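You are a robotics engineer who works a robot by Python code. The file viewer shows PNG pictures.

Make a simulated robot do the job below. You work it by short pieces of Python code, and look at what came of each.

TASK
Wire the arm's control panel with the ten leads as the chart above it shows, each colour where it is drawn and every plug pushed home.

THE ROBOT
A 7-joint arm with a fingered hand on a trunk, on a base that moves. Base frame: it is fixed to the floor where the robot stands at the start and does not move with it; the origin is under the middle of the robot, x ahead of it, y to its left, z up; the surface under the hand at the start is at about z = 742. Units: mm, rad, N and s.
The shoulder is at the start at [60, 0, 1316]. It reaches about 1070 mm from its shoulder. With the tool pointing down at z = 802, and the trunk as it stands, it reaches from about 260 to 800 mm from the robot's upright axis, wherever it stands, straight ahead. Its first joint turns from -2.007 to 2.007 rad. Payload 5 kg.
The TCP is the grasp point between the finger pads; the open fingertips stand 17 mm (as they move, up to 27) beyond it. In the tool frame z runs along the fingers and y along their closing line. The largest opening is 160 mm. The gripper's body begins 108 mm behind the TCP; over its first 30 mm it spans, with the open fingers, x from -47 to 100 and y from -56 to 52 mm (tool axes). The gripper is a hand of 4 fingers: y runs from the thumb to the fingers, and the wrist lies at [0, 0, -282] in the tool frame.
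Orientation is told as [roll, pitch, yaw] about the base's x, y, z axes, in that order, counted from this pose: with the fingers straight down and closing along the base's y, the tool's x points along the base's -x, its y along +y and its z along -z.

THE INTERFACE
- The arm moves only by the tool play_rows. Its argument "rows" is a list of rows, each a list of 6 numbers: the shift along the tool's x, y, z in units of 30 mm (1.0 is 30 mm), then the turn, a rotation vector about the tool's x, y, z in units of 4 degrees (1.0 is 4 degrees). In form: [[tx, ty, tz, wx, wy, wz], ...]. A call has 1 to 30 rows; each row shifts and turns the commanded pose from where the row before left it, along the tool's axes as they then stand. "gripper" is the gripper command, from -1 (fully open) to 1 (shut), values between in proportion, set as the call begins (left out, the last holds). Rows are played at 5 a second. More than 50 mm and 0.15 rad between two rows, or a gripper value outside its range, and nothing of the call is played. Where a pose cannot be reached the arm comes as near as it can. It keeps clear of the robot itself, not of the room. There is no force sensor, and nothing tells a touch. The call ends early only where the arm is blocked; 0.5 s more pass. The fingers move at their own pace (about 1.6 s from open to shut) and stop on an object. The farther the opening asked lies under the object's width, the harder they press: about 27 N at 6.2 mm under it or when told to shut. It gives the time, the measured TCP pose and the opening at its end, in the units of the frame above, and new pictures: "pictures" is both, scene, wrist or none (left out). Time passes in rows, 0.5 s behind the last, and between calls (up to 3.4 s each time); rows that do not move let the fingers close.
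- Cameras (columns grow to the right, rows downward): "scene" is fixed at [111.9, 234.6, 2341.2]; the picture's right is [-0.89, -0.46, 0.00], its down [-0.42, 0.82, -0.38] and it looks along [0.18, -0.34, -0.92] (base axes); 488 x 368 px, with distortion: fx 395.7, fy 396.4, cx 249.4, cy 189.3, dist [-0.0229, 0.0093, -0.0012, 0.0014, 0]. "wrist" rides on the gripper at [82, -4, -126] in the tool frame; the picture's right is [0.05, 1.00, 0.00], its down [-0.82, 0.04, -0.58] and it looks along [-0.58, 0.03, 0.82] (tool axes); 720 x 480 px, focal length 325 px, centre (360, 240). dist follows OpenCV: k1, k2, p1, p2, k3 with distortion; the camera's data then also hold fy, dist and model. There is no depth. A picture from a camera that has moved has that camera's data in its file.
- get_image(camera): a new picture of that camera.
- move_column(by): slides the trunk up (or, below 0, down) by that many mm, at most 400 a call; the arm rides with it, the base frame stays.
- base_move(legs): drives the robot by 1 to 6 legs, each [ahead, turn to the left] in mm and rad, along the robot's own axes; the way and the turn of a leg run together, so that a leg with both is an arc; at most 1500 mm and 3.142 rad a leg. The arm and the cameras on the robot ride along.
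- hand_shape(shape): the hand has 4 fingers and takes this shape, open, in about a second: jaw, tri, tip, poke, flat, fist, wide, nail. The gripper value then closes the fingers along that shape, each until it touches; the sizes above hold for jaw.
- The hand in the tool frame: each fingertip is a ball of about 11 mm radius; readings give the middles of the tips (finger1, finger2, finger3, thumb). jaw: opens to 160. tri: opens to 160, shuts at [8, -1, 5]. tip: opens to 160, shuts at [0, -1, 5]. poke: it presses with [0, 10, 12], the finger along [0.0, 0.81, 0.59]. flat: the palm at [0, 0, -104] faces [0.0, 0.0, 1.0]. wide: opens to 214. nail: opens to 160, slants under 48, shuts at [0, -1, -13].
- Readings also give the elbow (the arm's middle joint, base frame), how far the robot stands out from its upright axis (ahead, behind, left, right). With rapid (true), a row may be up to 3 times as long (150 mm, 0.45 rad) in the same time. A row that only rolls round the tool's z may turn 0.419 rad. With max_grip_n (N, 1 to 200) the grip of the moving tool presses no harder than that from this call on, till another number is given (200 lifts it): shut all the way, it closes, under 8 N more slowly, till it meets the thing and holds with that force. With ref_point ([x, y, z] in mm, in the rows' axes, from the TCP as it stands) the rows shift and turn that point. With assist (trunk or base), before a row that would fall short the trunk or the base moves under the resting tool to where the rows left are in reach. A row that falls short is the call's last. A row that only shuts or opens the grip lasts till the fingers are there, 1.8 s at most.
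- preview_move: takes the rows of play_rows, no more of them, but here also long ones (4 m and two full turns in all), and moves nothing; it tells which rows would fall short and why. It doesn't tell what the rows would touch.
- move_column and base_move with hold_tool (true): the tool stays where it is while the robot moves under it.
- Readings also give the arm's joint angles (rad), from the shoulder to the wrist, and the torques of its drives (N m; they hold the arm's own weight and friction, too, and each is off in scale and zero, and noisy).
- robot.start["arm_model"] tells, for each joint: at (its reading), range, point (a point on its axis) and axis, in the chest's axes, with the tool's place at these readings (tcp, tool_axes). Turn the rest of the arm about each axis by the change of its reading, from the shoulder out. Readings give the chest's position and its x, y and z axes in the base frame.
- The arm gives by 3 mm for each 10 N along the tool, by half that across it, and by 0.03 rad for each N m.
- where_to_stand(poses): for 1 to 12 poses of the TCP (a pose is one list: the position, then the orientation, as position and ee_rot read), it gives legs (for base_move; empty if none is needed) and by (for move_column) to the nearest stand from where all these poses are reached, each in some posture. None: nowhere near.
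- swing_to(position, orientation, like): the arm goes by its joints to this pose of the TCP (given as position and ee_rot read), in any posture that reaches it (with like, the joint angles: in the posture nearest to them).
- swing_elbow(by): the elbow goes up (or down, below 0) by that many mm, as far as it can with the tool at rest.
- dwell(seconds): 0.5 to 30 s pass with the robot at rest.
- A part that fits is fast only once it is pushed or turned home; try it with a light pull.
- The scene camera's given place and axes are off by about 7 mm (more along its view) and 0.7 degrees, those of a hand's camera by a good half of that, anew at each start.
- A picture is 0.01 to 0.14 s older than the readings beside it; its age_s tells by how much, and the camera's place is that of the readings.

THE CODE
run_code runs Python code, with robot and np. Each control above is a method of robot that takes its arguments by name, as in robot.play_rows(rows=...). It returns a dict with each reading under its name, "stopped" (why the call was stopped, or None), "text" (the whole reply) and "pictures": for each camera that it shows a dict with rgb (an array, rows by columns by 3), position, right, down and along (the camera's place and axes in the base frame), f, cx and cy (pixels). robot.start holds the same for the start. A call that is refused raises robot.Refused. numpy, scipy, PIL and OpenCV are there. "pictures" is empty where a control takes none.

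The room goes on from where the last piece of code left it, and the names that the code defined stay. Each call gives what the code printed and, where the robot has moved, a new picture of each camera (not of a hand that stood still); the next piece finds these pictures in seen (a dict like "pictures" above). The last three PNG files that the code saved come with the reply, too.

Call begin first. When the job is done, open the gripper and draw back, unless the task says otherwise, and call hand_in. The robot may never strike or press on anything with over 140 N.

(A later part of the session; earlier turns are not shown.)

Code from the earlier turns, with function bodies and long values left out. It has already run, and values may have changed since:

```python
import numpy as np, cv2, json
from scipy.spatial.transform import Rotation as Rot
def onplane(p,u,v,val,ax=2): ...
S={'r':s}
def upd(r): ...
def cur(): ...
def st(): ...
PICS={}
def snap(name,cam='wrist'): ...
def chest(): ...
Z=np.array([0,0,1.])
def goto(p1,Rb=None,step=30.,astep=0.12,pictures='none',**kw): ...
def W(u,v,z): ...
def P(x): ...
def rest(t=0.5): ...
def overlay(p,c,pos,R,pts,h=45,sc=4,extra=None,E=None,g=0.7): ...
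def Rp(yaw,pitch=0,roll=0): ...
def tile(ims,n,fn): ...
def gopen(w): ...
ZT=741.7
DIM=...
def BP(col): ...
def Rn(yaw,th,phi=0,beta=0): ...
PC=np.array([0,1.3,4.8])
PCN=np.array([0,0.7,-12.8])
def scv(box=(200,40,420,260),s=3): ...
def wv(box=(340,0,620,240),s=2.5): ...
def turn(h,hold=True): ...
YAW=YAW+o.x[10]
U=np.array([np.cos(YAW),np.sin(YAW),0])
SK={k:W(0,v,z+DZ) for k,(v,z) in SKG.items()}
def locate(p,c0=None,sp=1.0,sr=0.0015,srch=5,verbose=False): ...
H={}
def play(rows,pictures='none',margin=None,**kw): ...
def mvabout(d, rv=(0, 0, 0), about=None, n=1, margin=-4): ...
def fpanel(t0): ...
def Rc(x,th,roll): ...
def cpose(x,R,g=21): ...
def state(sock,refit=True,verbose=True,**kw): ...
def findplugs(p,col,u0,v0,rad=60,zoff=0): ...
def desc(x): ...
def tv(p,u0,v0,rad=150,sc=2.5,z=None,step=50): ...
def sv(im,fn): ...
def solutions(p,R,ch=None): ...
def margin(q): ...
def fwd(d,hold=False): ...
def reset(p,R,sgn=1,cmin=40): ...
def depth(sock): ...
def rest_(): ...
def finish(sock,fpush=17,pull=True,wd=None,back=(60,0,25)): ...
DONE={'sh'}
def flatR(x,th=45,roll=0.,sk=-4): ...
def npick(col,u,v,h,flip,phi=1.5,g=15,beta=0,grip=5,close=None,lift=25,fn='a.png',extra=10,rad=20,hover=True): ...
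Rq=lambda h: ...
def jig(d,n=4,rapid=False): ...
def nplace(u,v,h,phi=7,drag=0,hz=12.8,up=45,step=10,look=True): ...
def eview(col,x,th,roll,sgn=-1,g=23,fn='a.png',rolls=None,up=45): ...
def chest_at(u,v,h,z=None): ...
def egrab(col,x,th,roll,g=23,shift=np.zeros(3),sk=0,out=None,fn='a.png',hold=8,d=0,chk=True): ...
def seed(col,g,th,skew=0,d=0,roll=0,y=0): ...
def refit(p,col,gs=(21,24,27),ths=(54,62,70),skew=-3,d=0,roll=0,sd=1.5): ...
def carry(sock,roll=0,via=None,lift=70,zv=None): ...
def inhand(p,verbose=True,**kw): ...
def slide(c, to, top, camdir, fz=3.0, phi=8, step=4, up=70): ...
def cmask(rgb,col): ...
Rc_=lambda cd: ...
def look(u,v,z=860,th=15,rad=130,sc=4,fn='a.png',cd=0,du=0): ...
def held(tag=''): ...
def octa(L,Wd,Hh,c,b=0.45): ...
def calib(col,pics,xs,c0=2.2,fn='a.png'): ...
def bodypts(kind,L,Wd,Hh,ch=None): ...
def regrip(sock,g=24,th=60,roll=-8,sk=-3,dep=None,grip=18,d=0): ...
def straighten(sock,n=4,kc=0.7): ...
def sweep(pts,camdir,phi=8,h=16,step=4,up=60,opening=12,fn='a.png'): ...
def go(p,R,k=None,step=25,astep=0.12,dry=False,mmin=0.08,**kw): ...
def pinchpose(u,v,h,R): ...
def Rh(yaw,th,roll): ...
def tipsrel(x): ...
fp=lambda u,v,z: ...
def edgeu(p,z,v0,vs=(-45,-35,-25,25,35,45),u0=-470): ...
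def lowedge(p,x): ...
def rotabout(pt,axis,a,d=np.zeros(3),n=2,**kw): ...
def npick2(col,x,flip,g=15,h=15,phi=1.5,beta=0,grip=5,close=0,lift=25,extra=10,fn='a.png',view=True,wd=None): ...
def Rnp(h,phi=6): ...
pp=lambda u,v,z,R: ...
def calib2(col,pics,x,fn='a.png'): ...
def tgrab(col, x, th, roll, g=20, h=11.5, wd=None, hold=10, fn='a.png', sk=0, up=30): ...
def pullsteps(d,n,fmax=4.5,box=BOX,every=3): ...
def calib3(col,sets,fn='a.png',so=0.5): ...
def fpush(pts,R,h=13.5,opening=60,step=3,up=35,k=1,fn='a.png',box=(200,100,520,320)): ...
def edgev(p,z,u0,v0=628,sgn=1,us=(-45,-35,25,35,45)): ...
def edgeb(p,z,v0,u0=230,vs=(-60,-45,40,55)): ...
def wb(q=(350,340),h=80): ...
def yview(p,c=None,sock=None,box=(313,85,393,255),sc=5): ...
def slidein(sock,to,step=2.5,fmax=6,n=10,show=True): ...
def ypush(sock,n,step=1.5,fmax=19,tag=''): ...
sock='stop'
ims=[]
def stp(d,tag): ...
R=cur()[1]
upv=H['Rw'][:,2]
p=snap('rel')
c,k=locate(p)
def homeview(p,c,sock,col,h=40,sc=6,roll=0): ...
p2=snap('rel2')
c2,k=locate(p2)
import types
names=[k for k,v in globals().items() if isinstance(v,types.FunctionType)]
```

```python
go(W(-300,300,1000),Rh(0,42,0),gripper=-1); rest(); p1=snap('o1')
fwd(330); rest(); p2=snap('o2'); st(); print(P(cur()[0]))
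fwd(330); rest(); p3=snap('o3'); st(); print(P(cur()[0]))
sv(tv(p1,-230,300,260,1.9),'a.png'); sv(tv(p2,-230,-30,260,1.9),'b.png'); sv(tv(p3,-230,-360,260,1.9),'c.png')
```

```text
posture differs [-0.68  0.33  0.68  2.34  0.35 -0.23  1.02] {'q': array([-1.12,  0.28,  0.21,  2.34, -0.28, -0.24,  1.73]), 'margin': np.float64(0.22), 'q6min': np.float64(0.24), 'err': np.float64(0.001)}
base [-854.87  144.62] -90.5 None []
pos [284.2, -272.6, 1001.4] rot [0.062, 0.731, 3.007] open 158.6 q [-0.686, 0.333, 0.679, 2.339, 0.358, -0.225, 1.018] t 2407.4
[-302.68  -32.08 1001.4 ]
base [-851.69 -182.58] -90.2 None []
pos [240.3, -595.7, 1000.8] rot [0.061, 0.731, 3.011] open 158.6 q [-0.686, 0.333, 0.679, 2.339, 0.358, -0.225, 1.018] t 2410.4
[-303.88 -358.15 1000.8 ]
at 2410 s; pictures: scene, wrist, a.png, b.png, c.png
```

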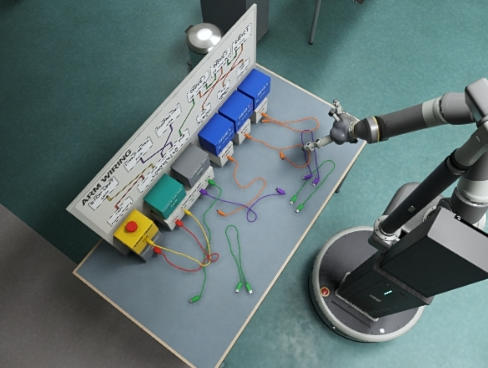

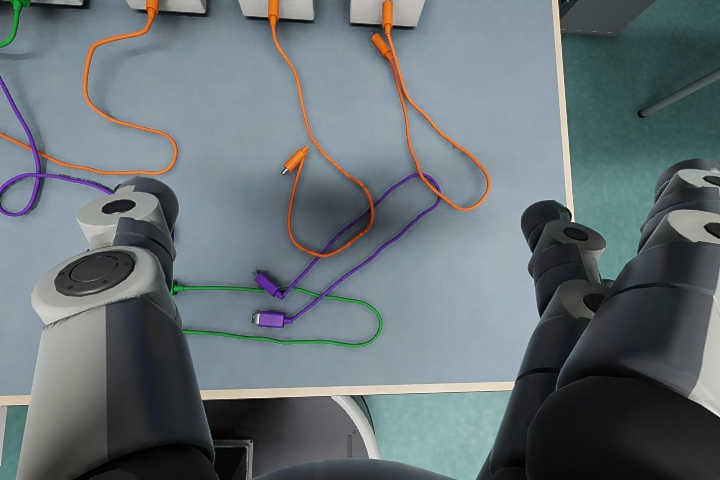

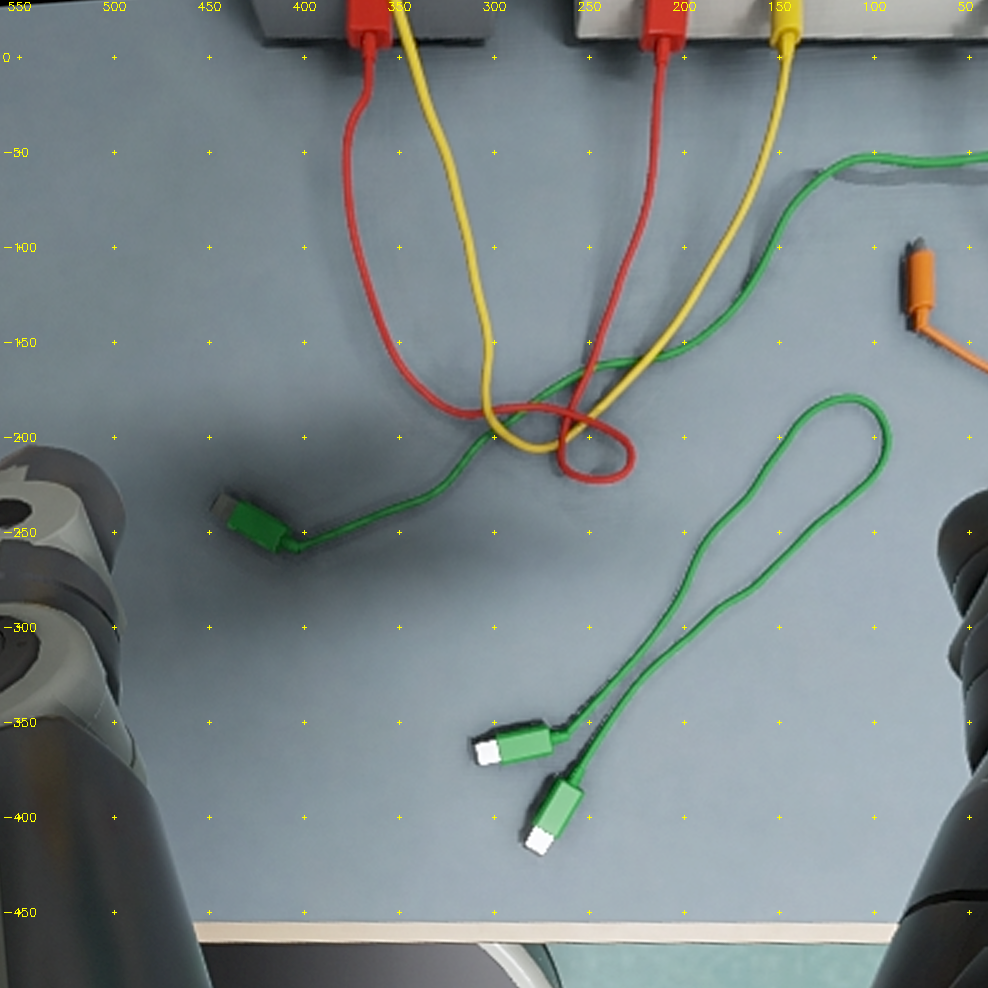

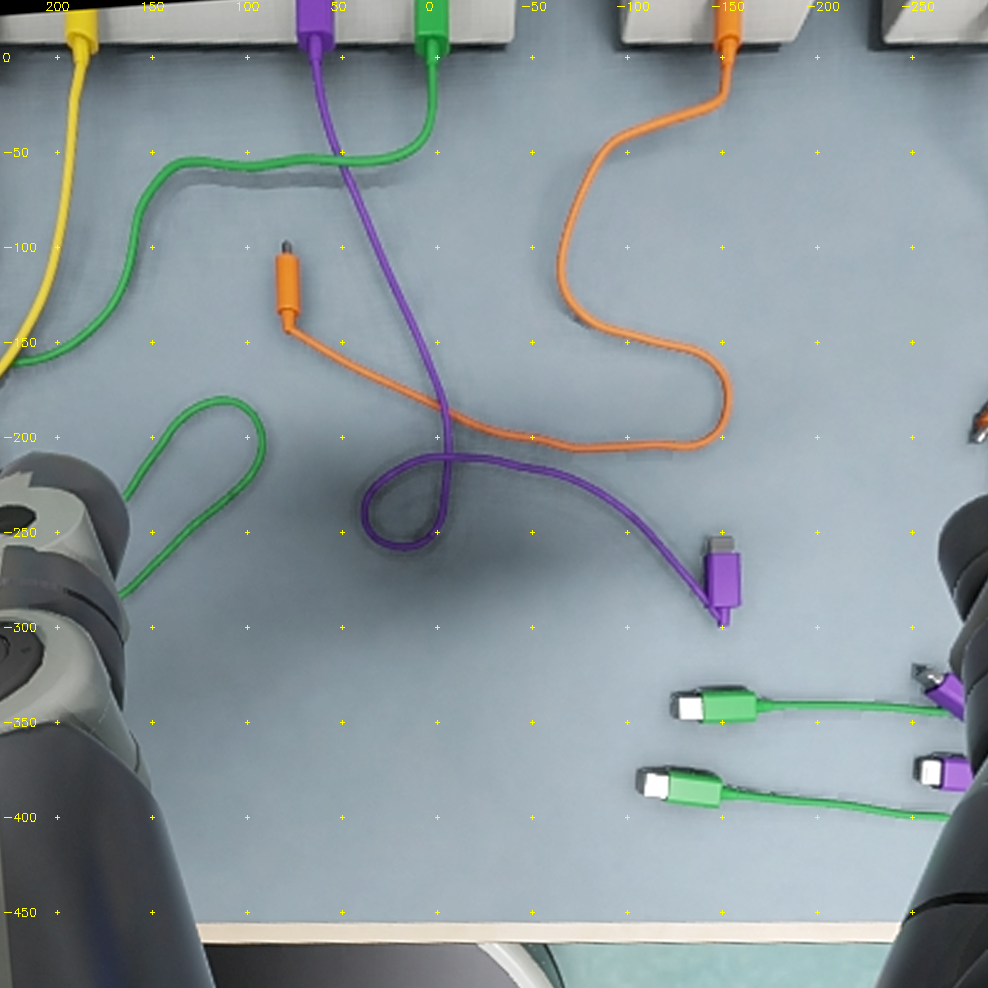

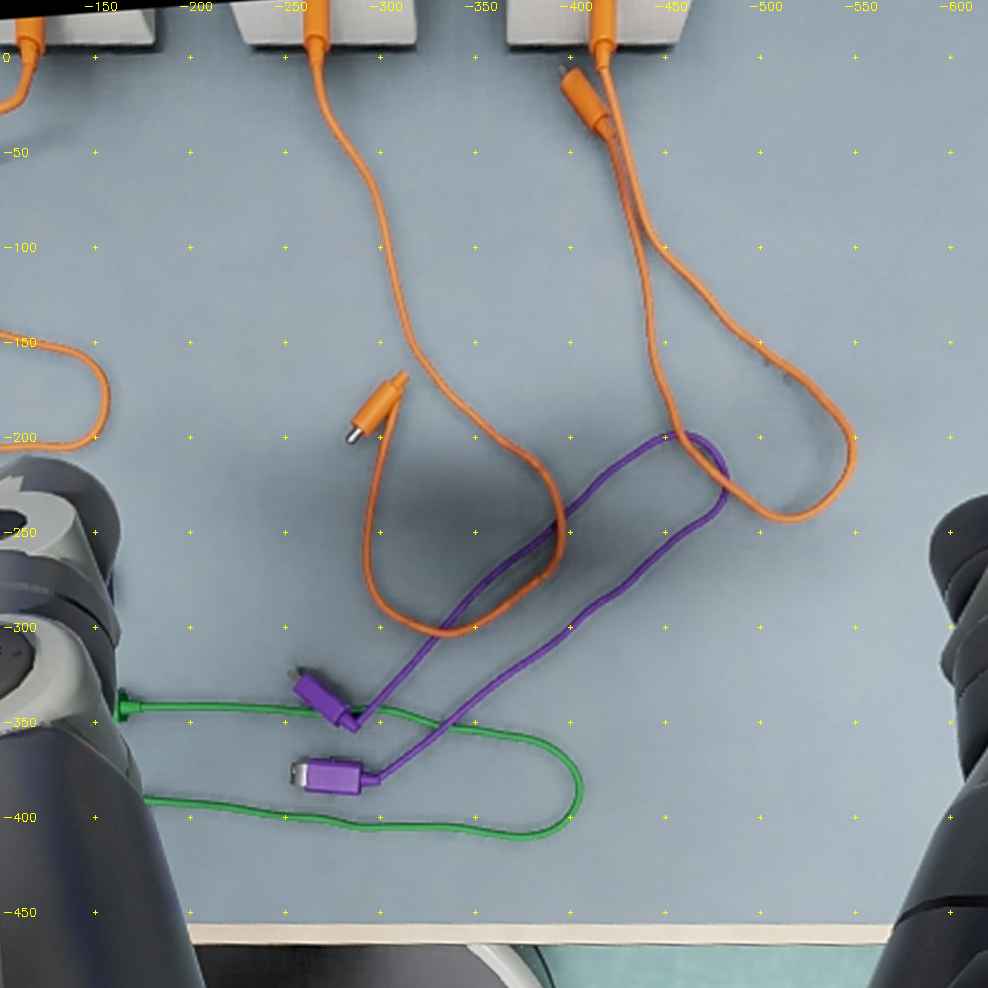

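```python
x=np.array([*W(-461,-220,ZT+6),YAW+np.pi/2,0,0]); R=Rc(x,58,-9); pg=cpose(x,R,23.5)
ft=np.array(S['r']['fingertips']); print(ft)
print([P(pg+R@f).round()-[0,0,ZT] for f in ft[[0,2]]])
for (u,v,h) in [(-850,-450,90),(-850,-600,90),(-850,-700,90),(-850,-500,0),(-850,-700,0)]:
    ch=chest_at(u,v,h)
    print(u,v,h,[(s.round(2),round(margin(s),2)) for s in solutions(pg,R,ch)][:2])
    for flip in (0,1):
        Rn_=Rn(YAW+np.pi/2+np.pi*flip,0,0.05); print('   nail',flip,[(s.round(2),round(margin(s),2)) for s in solutions(W(-378,-275,ZT+25),Rn_,ch)][:1])
print(chest()[0], S['r']['text'][-700:])
```

```text
[[ 30.1 123.8 -15.1]
 [  0.1  91.3   5.7]
 [-29.5 122.6 -12.8]
 [ -0.4 -92.5   4.4]]
[array([-348. , -251. ,   64.3]), array([-341. , -280. ,   13.3])]
-850 -450 90 [(array([ 1.84,  1.14,  0.  ,  2.12,  1.21,  1.2 , -2.27]), np.float64(0.11)), (array([ 1.84,  1.14,  0.  ,  2.12, -1.27, -1.2 ,  1.54]), np.float64(0.11))]
   nail 0 [(array([ 1.34,  0.83,  0.  ,  1.92, -0.1 ,  0.51, -3.06]), np.float64(-0.06))]
   nail 1 [(array([ 1.32,  0.8 ,  0.  ,  2.01, -0.13,  0.33,  0.21]), np.float64(0.56))]
-850 -600 90 [(array([ 1.41,  1.15,  0.  ,  2.14, -0.81, -1.28,  1.55]), np.float64(0.42)), (array([ 1.41,  1.14,  0.  ,  2.14,  1.62,  1.28, -2.3 ]), np.float64(0.42))]
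   nail 0 [(array([ 1.07,  0.91,  0.  ,  1.73, -0.12,  0.64, -2.84]), np.float64(0.16))]
   nail 1 [(array([ 1.04,  0.87,  0.  ,  1.82, -0.18,  0.47,  0.46]), np.float64(0.75))]
-850 -700 90 [(array([ 1.15,  1.14,  0.  ,  2.07, -0.6 , -1.26,  1.63]), np.float64(0.49)), (array([ 1.15,  1.14,  0.  ,  2.07,  1.84,  1.26, -2.21]), np.float64(0.49))]
   nail 0 [(array([ 0.93,  0.99,  0.  ,  1.52, -0.15,  0.77, -2.74]), np.float64(0.27))]
   nail 1 [(array([ 0.9 ,  0.95,  0.  ,  1.61, -0.22,  0.62,  0.57]), np.float64(0.95))]
-850 -500 0 [(array([-0.05,  1.17,  0.  ,  2.29, -0.82, -1.33,  1.38]), np.float64(0.28)), (array([-0.05,  1.17,  0.  ,  2.29,  1.58,  1.33, -2.51]), np.float64(0.28))]
   nail 0 [(array([-0.49,  0.81,  0.  ,  1.97, -0.06,  0.47, -2.83]), np.float64(0.17))]
   nail 1 [(array([-0.51,  0.78,  0.  ,  2.05, -0.17,  0.31,  0.53]), np.float64(0.52))]
-850 -700 0 [(array([-0.64,  1.14,  0.  ,  2.12, -0.34, -1.33,  1.63]), np.float64(0.44)), (array([-0.64,  1.14,  0.  ,  2.12,  2.05,  1.33, -2.26]), np.float64(0.44))]
   nail 0 [(array([-0.78,  0.98,  0.  ,  1.54, -0.14,  0.76, -2.6 ]), np.float64(0.4))]
   nail 1 [(array([-0.82,  0.95,  0.  ,  1.62, -0.23,  0.62,  0.72]), np.float64(0.94))]
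[-280.5 -349.1 1165.1] clock: 2410.4
position: [240.3, -595.7, 1000.8]
ee_rot: [0.061, 0.731, 3.011]
opening: 158.6
shape: tip
fingertips: [[30.1, 123.8, -15.1], [0.1, 91.3, 5.7], [-29.5, 122.6, -12.8], [-0.4, -92.5, 4.4]]
joint angles: [-0.686, 0.333, 0.679, 2.339, 0.358, -0.225, 1.018]
joint torques: [1.04, -13.73, 3.15, -8.69, -0.08, -1.21, 0.01]
elbow: [-183.9, -526.6, 1521.9]
trunk travel left (down, up): [-774.0, 216.0]
robot x, y, heading: [-279.8, -349.8, -1.706]
stands out: [311.0, 302.0, 576.0, 345.0]
chest position: [-280.5, -349.1, 1165.1]
chest axes: [[-0.1344, -0.9909, -0.0001], [0.9909, -0.1344, -0.0002], [0.0002, -0.0001, 1.0]]
at 2410 s; pictures: none, as the robot has not moved
```

```python
turn(0); go(W(-330,-120,1000),Rh(0,42,0)); turn(90); fwd(-200,hold=True); st()
R=Rc_(90); reset(W(-380,-200,980),R,+1)
upd(robot.hand_shape(shape='nail'))
p=look(-365,-275,860,cd=90,rad=90,sc=5)
print([(desc(x),round(s,2)) for x,s in findplugs(p,'purple',-365,-275,60)])
```

```text
base [-855.39 -182.86] 0.5 None []
[(0, {'q': array([ 0.02,  0.11,  0.3 ,  2.59,  0.94, -0.43,  1.08]), 'margin': np.float64(-0.03), 'q6min': np.float64(0.26), 'err': np.float64(0.001)})]
preview: would fall short: row 2, 3 (row 2: joint 4 at its end (1 is at the shoulder); short by 50.0 mm and 0.0 rad; the last pose is in reach with the trunk moved by -50.0 mm; with assist the robot looks for 
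Traceback (most recent call last):
  File "code311", line 1, in <module>
    turn(0); go(W(-330,-120,1000),Rh(0,42,0)); turn(90); fwd(-200,hold=True); st()
             ~~^^^^^^^^^^^^^^^^^^^^^^^^^^^^^^
  File "code172", line 14, in go
    if 'short' in t.split('\n')[0] and 'no row' not in t: raise RuntimeError('no way')
                                                          ^^^^^^^^^^^^^^^^^^^^^^^^^^^^
RuntimeError: no way
at 2424 s; pictures: scene, wrist
```

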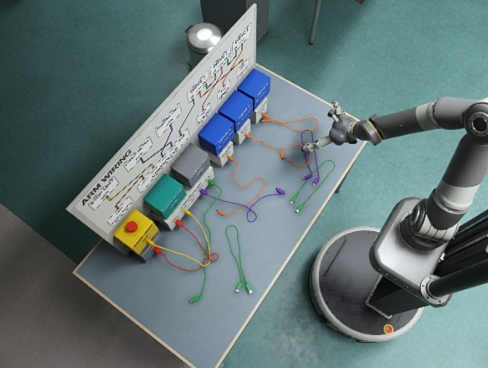

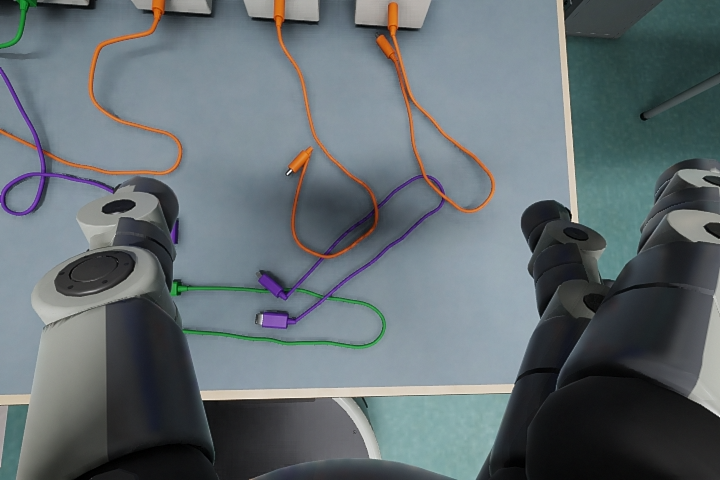

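```python
R=Rc_(90); reset(W(-330,-150,980),R,+1)
turn(90); fwd(-200,hold=True); st()
upd(robot.hand_shape(shape='nail'))
p=look(-365,-275,860,cd=90,rad=90,sc=5)
print([(desc(x),round(s,2)) for x,s in findplugs(p,'purple',-365,-275,60)])
```

```text
to [-0.06  0.31  0.    2.08 -0.22  0.83 -0.15] clear (np.float64(184.0), array([-330., -352.,  959.]), array([-300., -150., 1001.]))
pos [241.9, -385.5, 979.6] rot [0.034, 0.002, -1.705] open 158.6 q [-0.045, 0.312, 0.019, 2.075, -0.229, 0.838, -0.141] t 2428.2
base [-850.56 -181.22] 89.2 None []
base [-858.18 -383.96] 89.0 None []
pos [240.6, -394.2, 980.1] rot [0.035, 0.005, -1.722] open 158.6 q [0.826, 0.55, -0.543, 1.792, 0.087, 1.007, -0.222] t 2445.6
[('(-377.7,-262.7) h90.0', 1.23), ('(-328.7,-260.3) h55.0', 1.22)]
at 2449 s; pictures: scene, wrist, a.png
```

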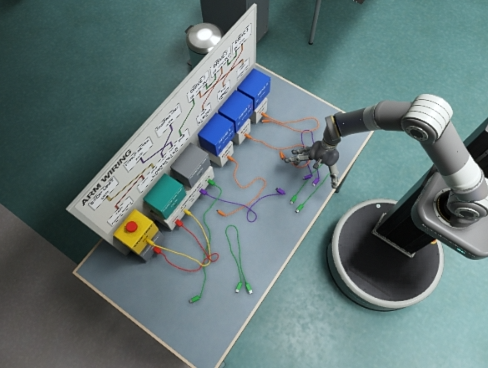

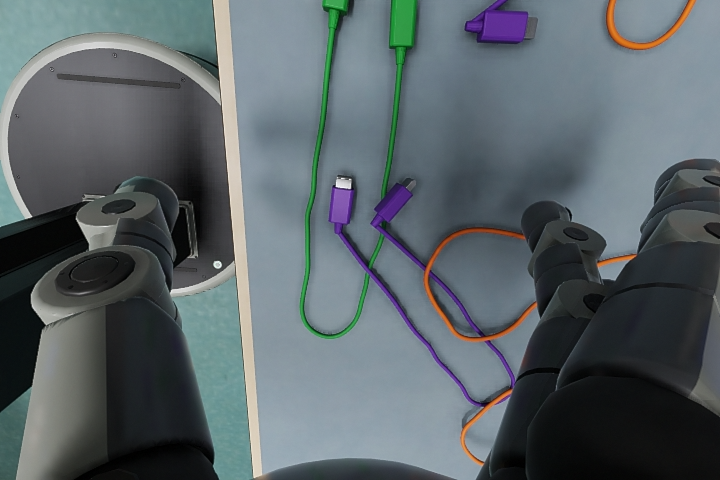

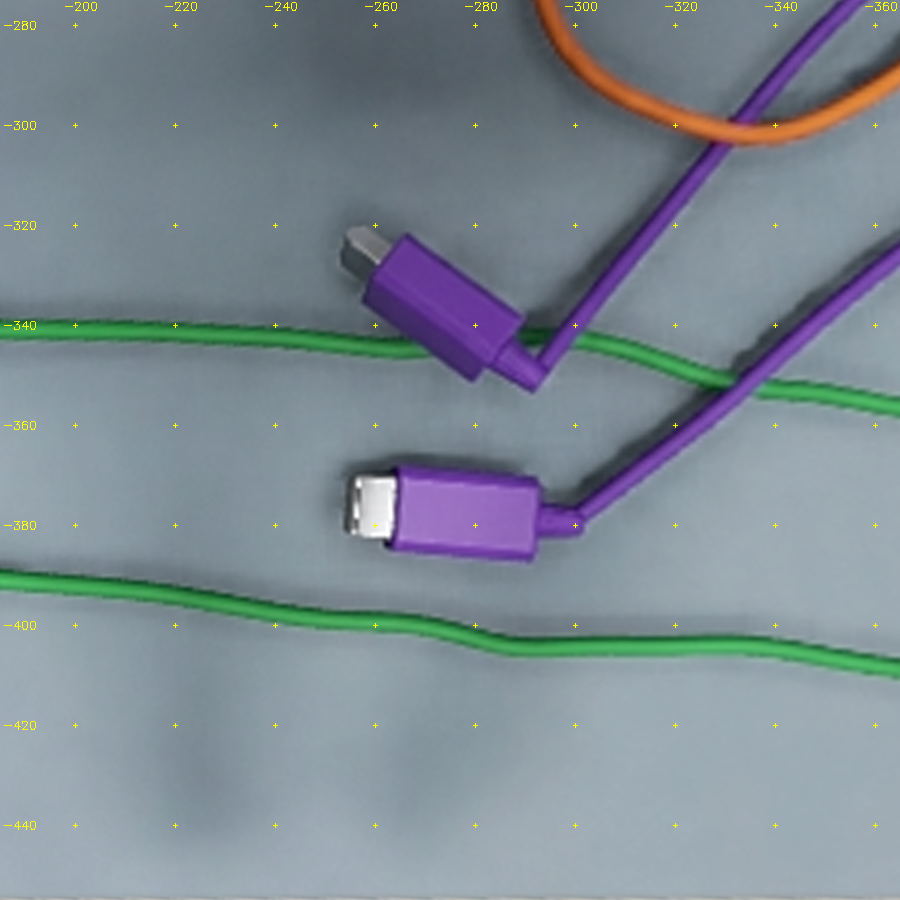

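```python
x=npick('purple',-377.7,-262.7,87,1,phi=3,grip=5,close=0,extra=7)
```

```text
plug purple P [-378.23 -261.05  747.7 ] yaw 85.1 pitch,roll [0.01 0.01] bias 0.33 n 72 med 0.09
plug purple P [-376.32 -260.45  747.7 ] yaw 85.3 pitch,roll [0.01 0.01] bias 0.55 n 81 med 0.1
down True [26.3 21.6 29.5 19.1] [0.1 0.9 9.1]
held 10.2 [[29.9, 108.4, -2.8], [0.2, 15.4, -12.4], [-29.9, 108.9, -2.3], [0.5, -17.8, -14.1]]
at 2461 s; pictures: scene, wrist, a.png
```

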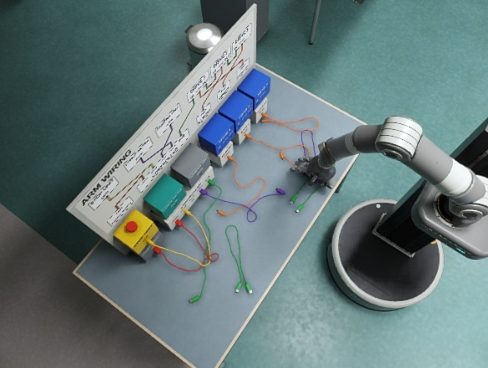

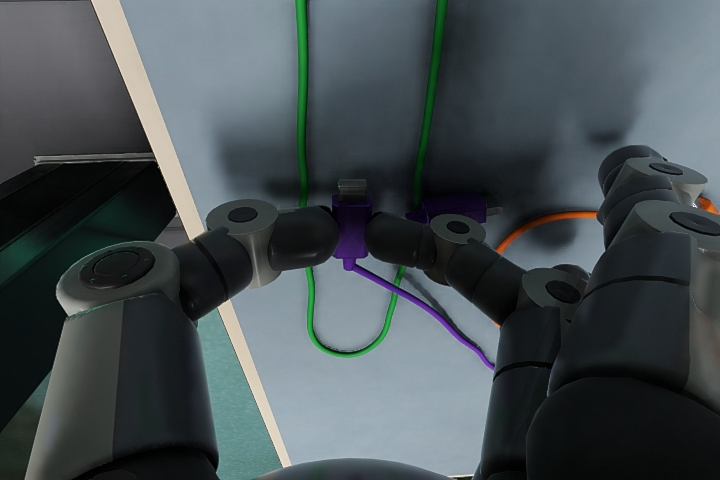

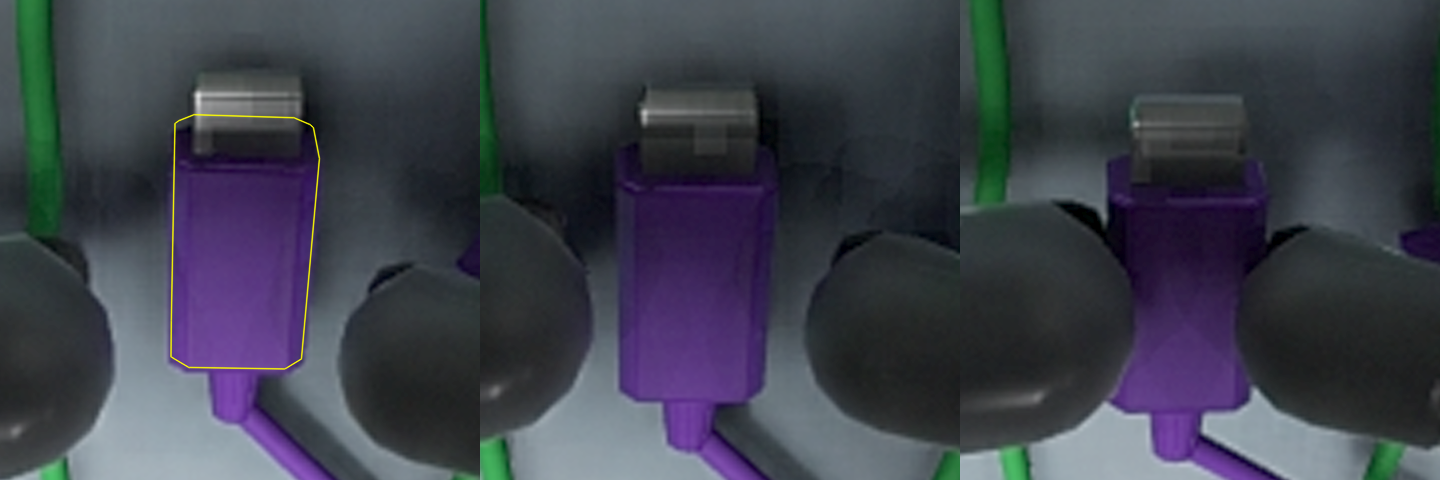

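```python
R=Rnp(88); goto(pp(-420,-230,55,R),R,12); goto(pp(-455,-120,55,R),R,12); held(); i1=wv((0,0,720,480),1)
goto(pp(-458,-20,45,R),R,12); held(); sv(np.hstack([i1,wv((0,0,720,480),1)]),'a.png')
x=nplace(-460,15,90,phi=7,drag=25); print(desc(x), edgeu(PICS['pl'],ZT,30))
```

```text
opening 10.2 z 785
 opening 10.2 z 773
tips [14.1 17.7 12.9 14.9] [-3.  -1.9  6.7]
Traceback (most recent call last):
  File "code314", line 3, in <module>
    x=nplace(-460,15,90,phi=7,drag=25); print(desc(x), edgeu(PICS['pl'],ZT,30))
  File "code136", line 13, in nplace
    sv(np.hstack([i1,i2,i3]),'b.png'); return getplug(p,n['col'],u+n['g']*np.cos(np.radians(h)),v+n['g']*np.sin(np.radians(h)),30)
                                              ~~~~~~~^^^^^^^^^^^^^^^^^^^^^^^^^^^^^^^^^^^^^^^^^^^^^^^^^^^^^^^^^^^^^^^^^^^^^^^^^^^^^
  File "code98", line 32, in getplug
    if not o: raise RuntimeError('no plug found')
              ^^^^^^^^^^^^^^^^^^^^^^^^^^^^^^^^^^^
RuntimeError: no plug found
at 2476 s; pictures: scene, wrist, a.png, b.png
```

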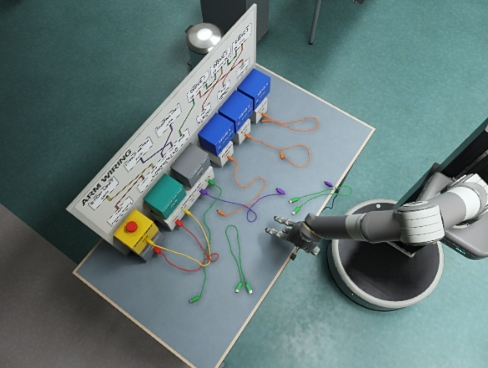

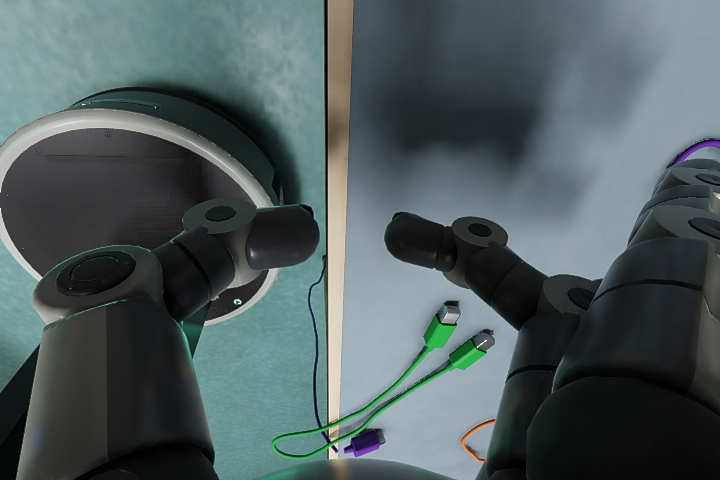

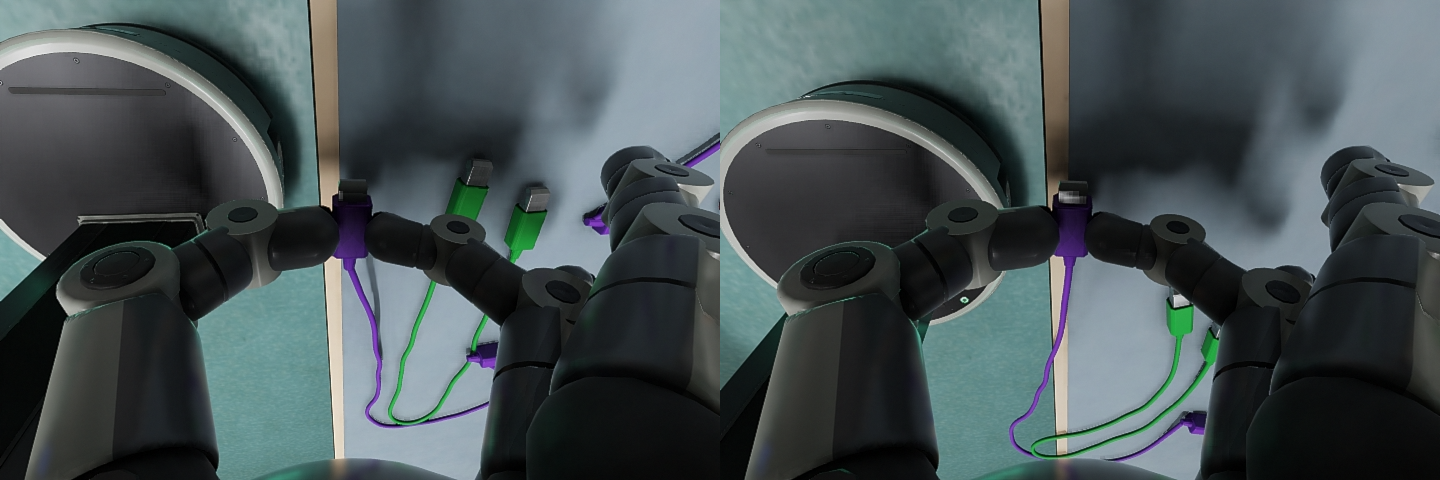

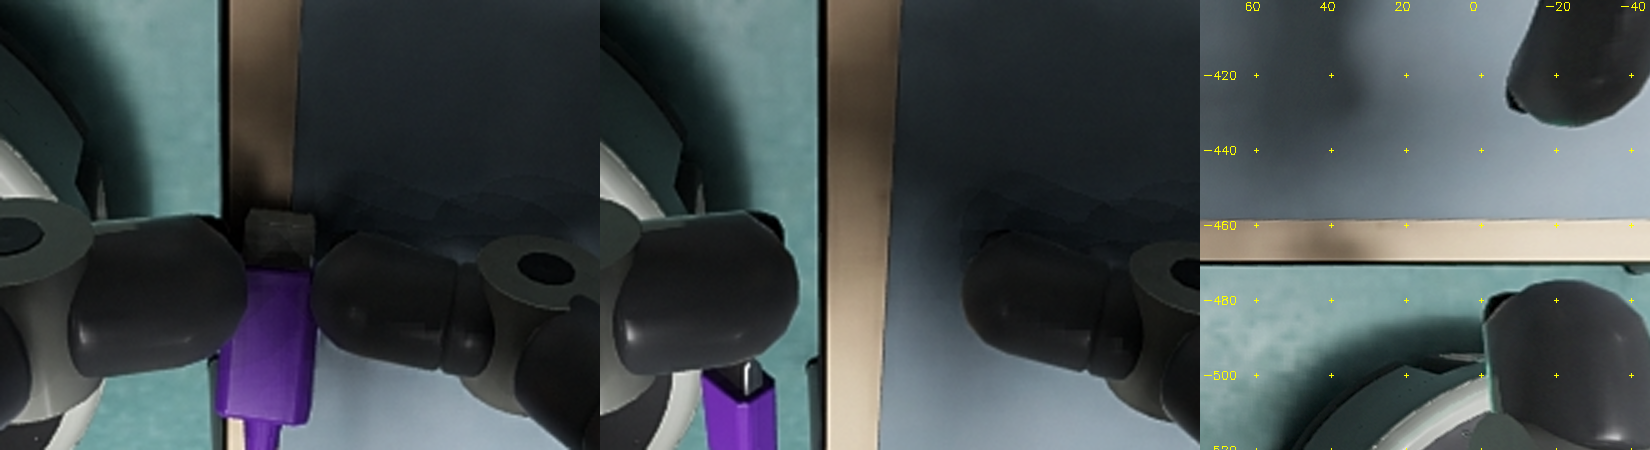

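```python
goto(cur()[0]+Z*70,Rnp(90,3)); p=look(-450,-200,880,th=5,cd=90,rad=130,sc=3.6)
sv(scv((270,150,400,280),7),'b.png')
print([(desc(x),round(s,2)) for x,s in findplugs(p,'purple',-440,-200,90)])
```

```text
[]
at 2480 s; pictures: scene, wrist, a.png, b.png
```

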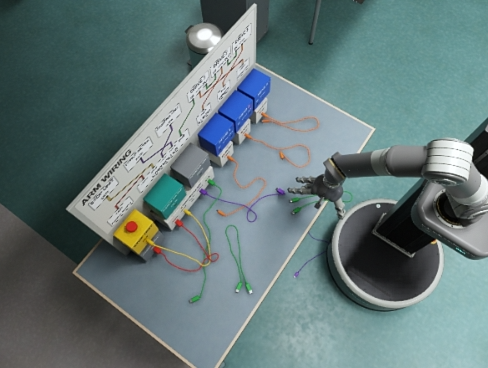

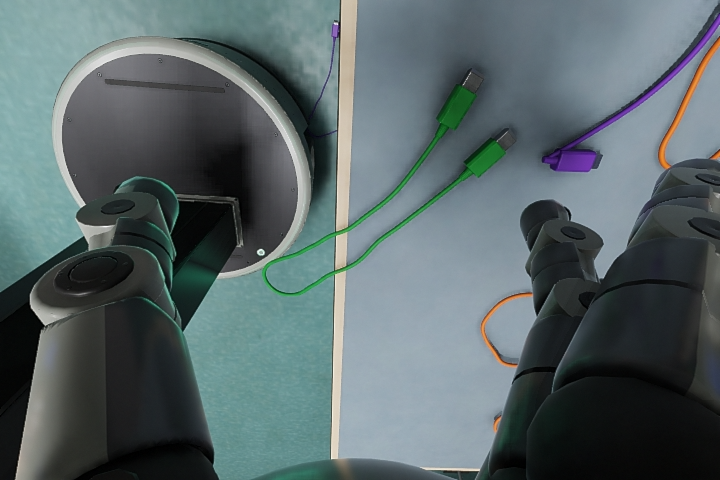

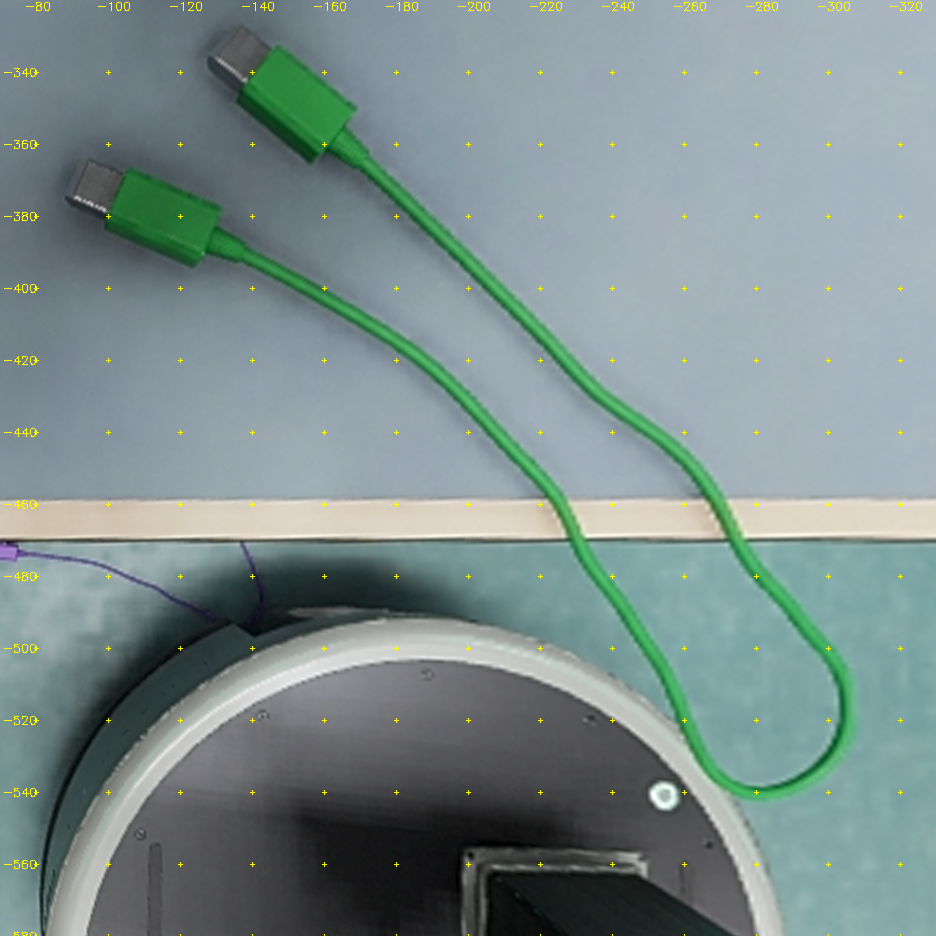

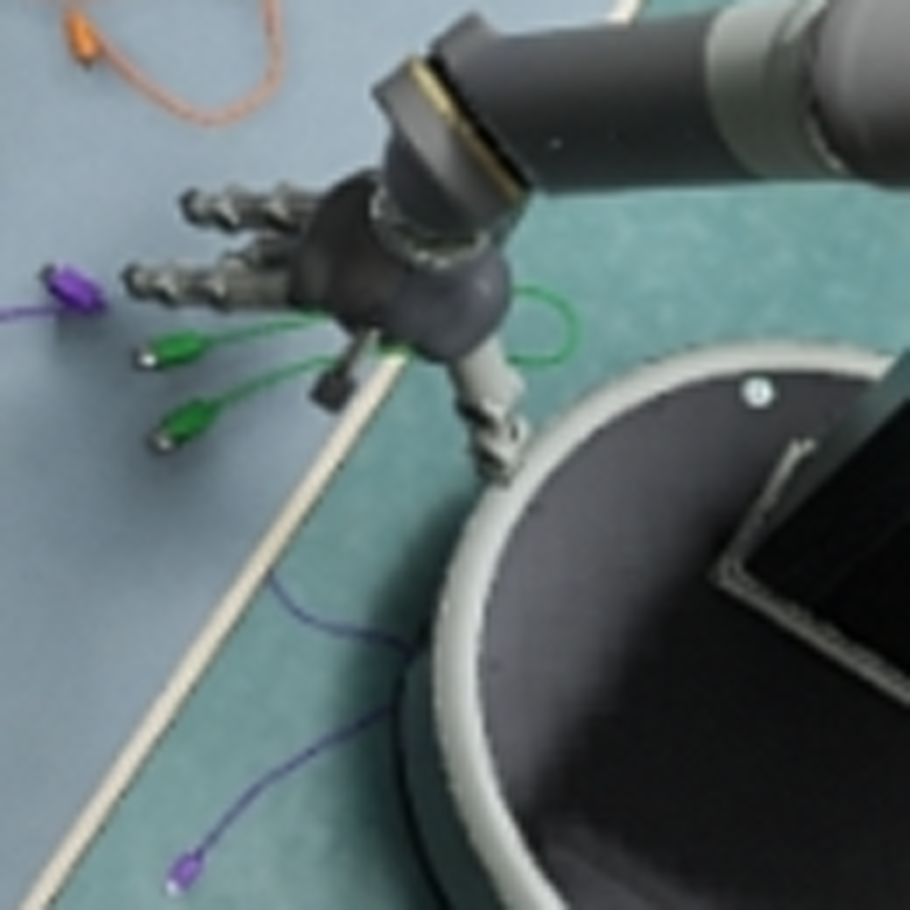

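```python
fwd(-280,hold=True); st()
ps=snap('sc','scene'); sv(scv((270,190,380,300),8),'b.png')
print(P(onplane(ps,297,275,5)) if True else '')
p=look(-370,-140,860,th=10,cd=90,rad=100,sc=4.5)
print([(desc(x),round(s,2)) for x,s in findplugs(p,'green',-360,-130,60)])
```

```text
base [-857.55 -661.27] 89.0 None []
pos [118.7, -371.0, 880.3] rot [0.0, 0.088, -1.7] open 159.5 q [0.335, 0.836, -0.569, 1.646, 0.438, 0.934, 0.08] t 2486.3
[-527.24  -59.34    5.  ]
[('(-375.8,-103.1) h65.0', 1.25), ('(-341.8,-141.0) h50.0', 1.24)]
at 2488 s; pictures: scene, wrist, b.png, a.png
```

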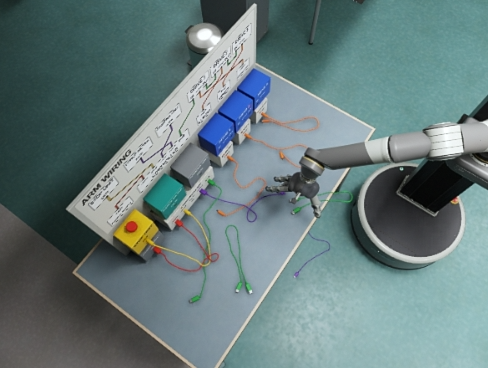

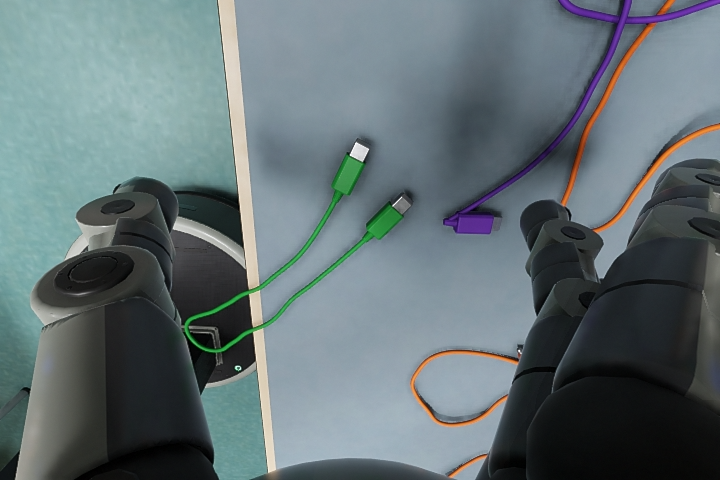

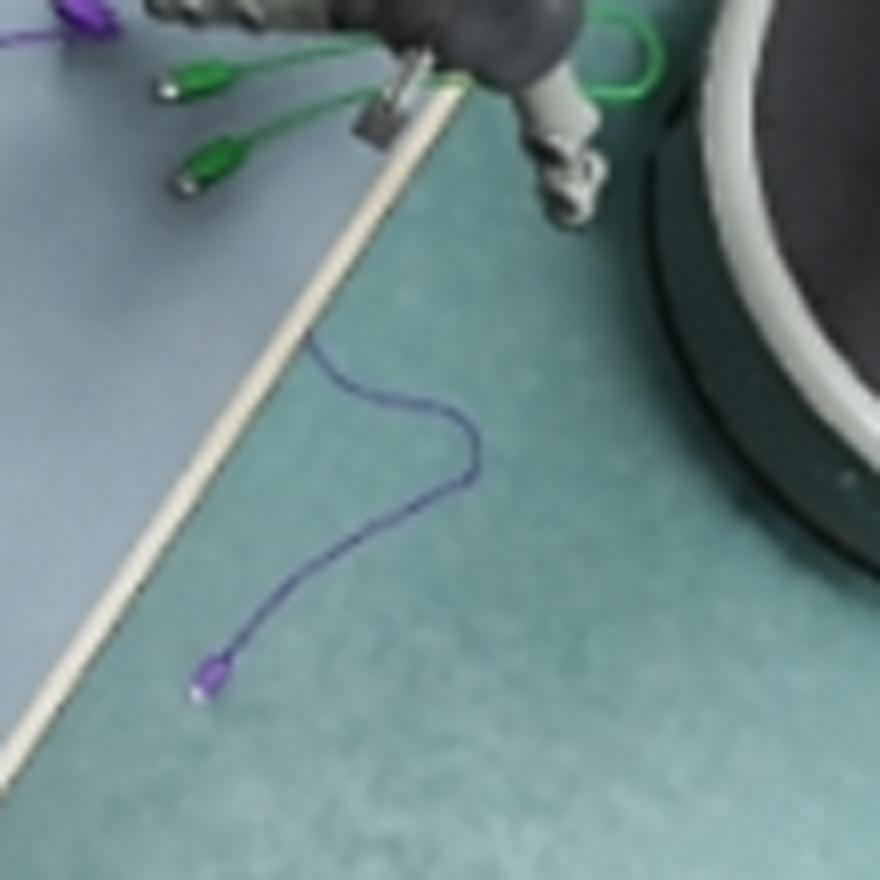

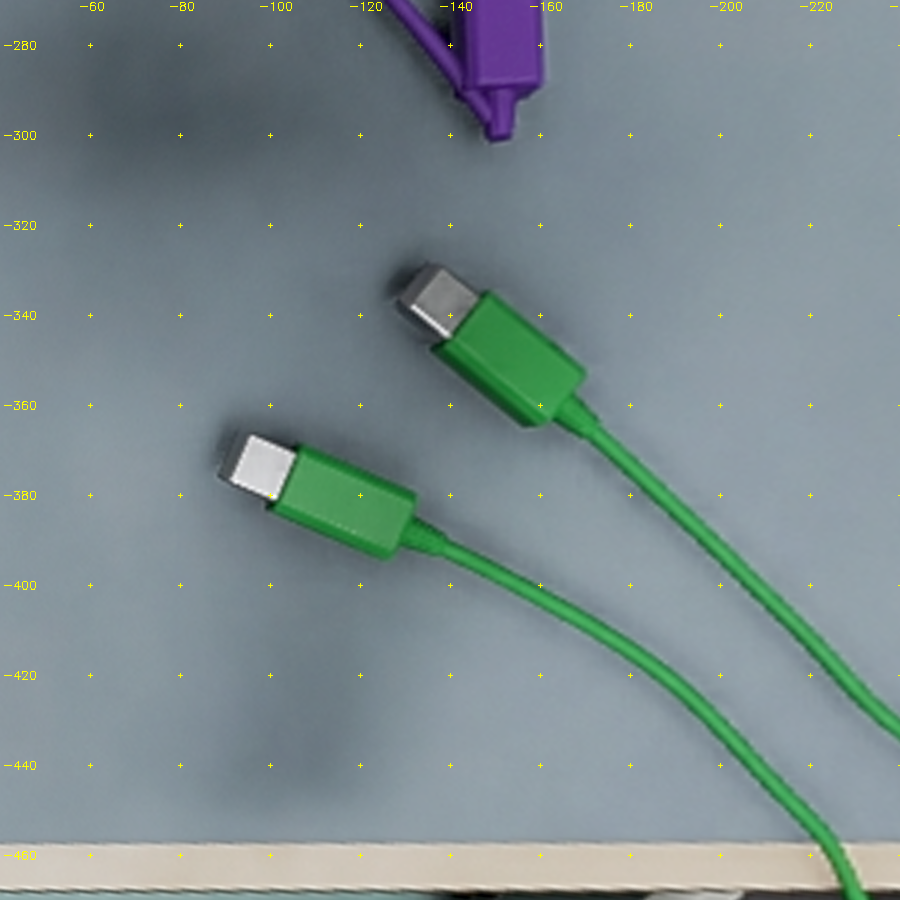

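```python
goto(cur()[0]+Z*60,cur()[1])
x=npick('green',-341.8,-141,50,0,phi=4.5,g=17,grip=5,close=0,extra=8)
```

```text
plug green P [-340.58 -141.43  748.2 ] yaw 50.3 pitch,roll [-0. -0.] bias -0.39 n 78 med 0.08
plug green P [-340.5  -141.58  748.2 ] yaw 50.0 pitch,roll [ 0.   -0.01] bias -0.3 n 88 med 0.08
down True [27.7 17.4 28.7 16.2] [ 0.3 -0.5  3.1]
held 8.1 [[29.6, 105.4, 0.2], [0.7, 12.8, -11.1], [-30.2, 101.1, 1.9], [-0.1, -18.5, -13.9]]
at 2505 s; pictures: scene, wrist, a.png
```

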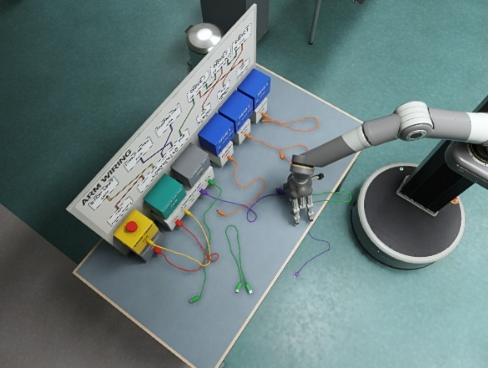

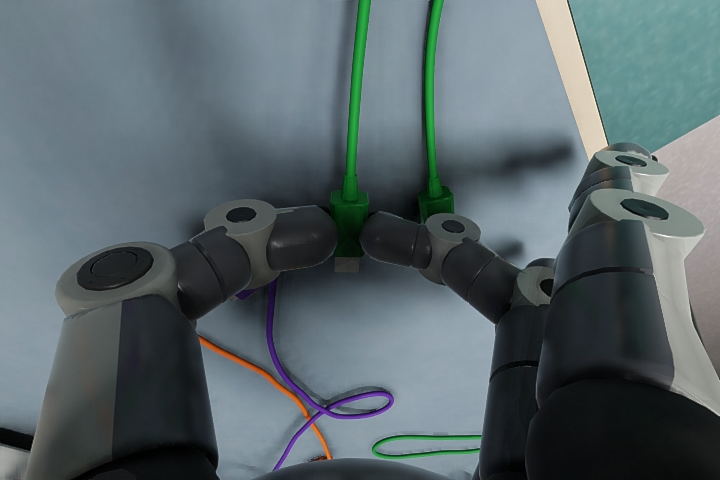

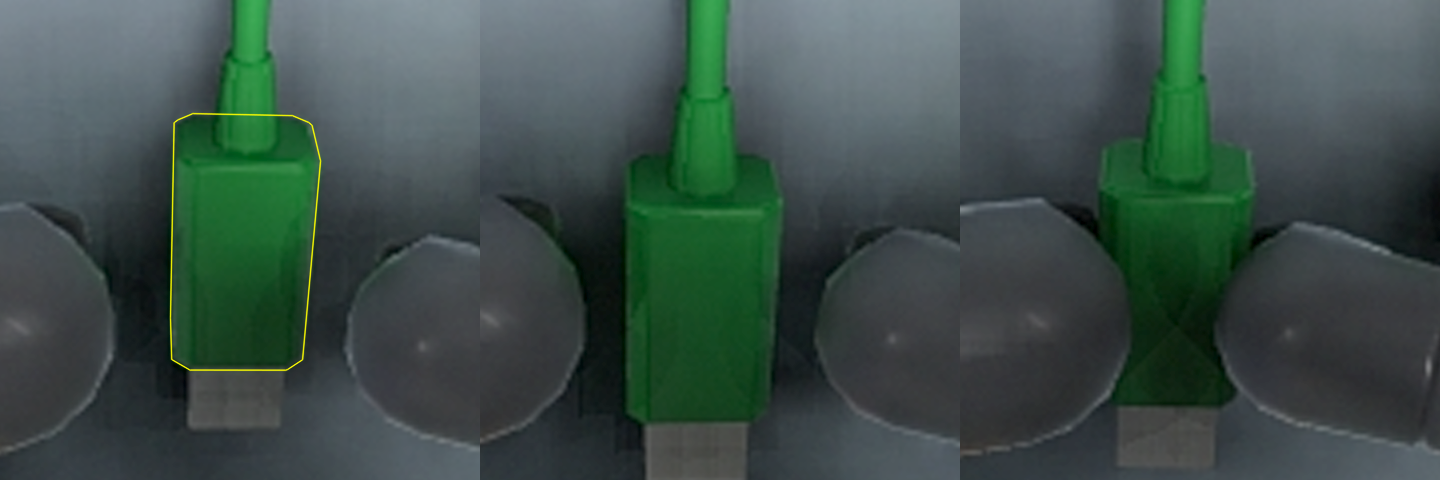

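```python
ims=[]; BX=(270,110,380,240)
for (u,v,z,h) in [(-270,-190,60,30),(-240,-300,70,0),(-270,-430,60,-40),(-330,-520,45,-75)]:
    R=Rnp(h); go(pp(u,v,z,R),R,step=15,astep=0.08); held(); ims.append(np.vstack([cv2.resize(scv(BX,4),(480,567)),cv2.resize(wv((0,0,720,480),1),(480,320))]))
tile(ims,4,'a.png')
```

```text
opening 8.1 z 788
 opening 8.1 z 798
 opening 8.0 z 790
 opening 8.0 z 775
at 2513 s; pictures: scene, wrist, a.png
```

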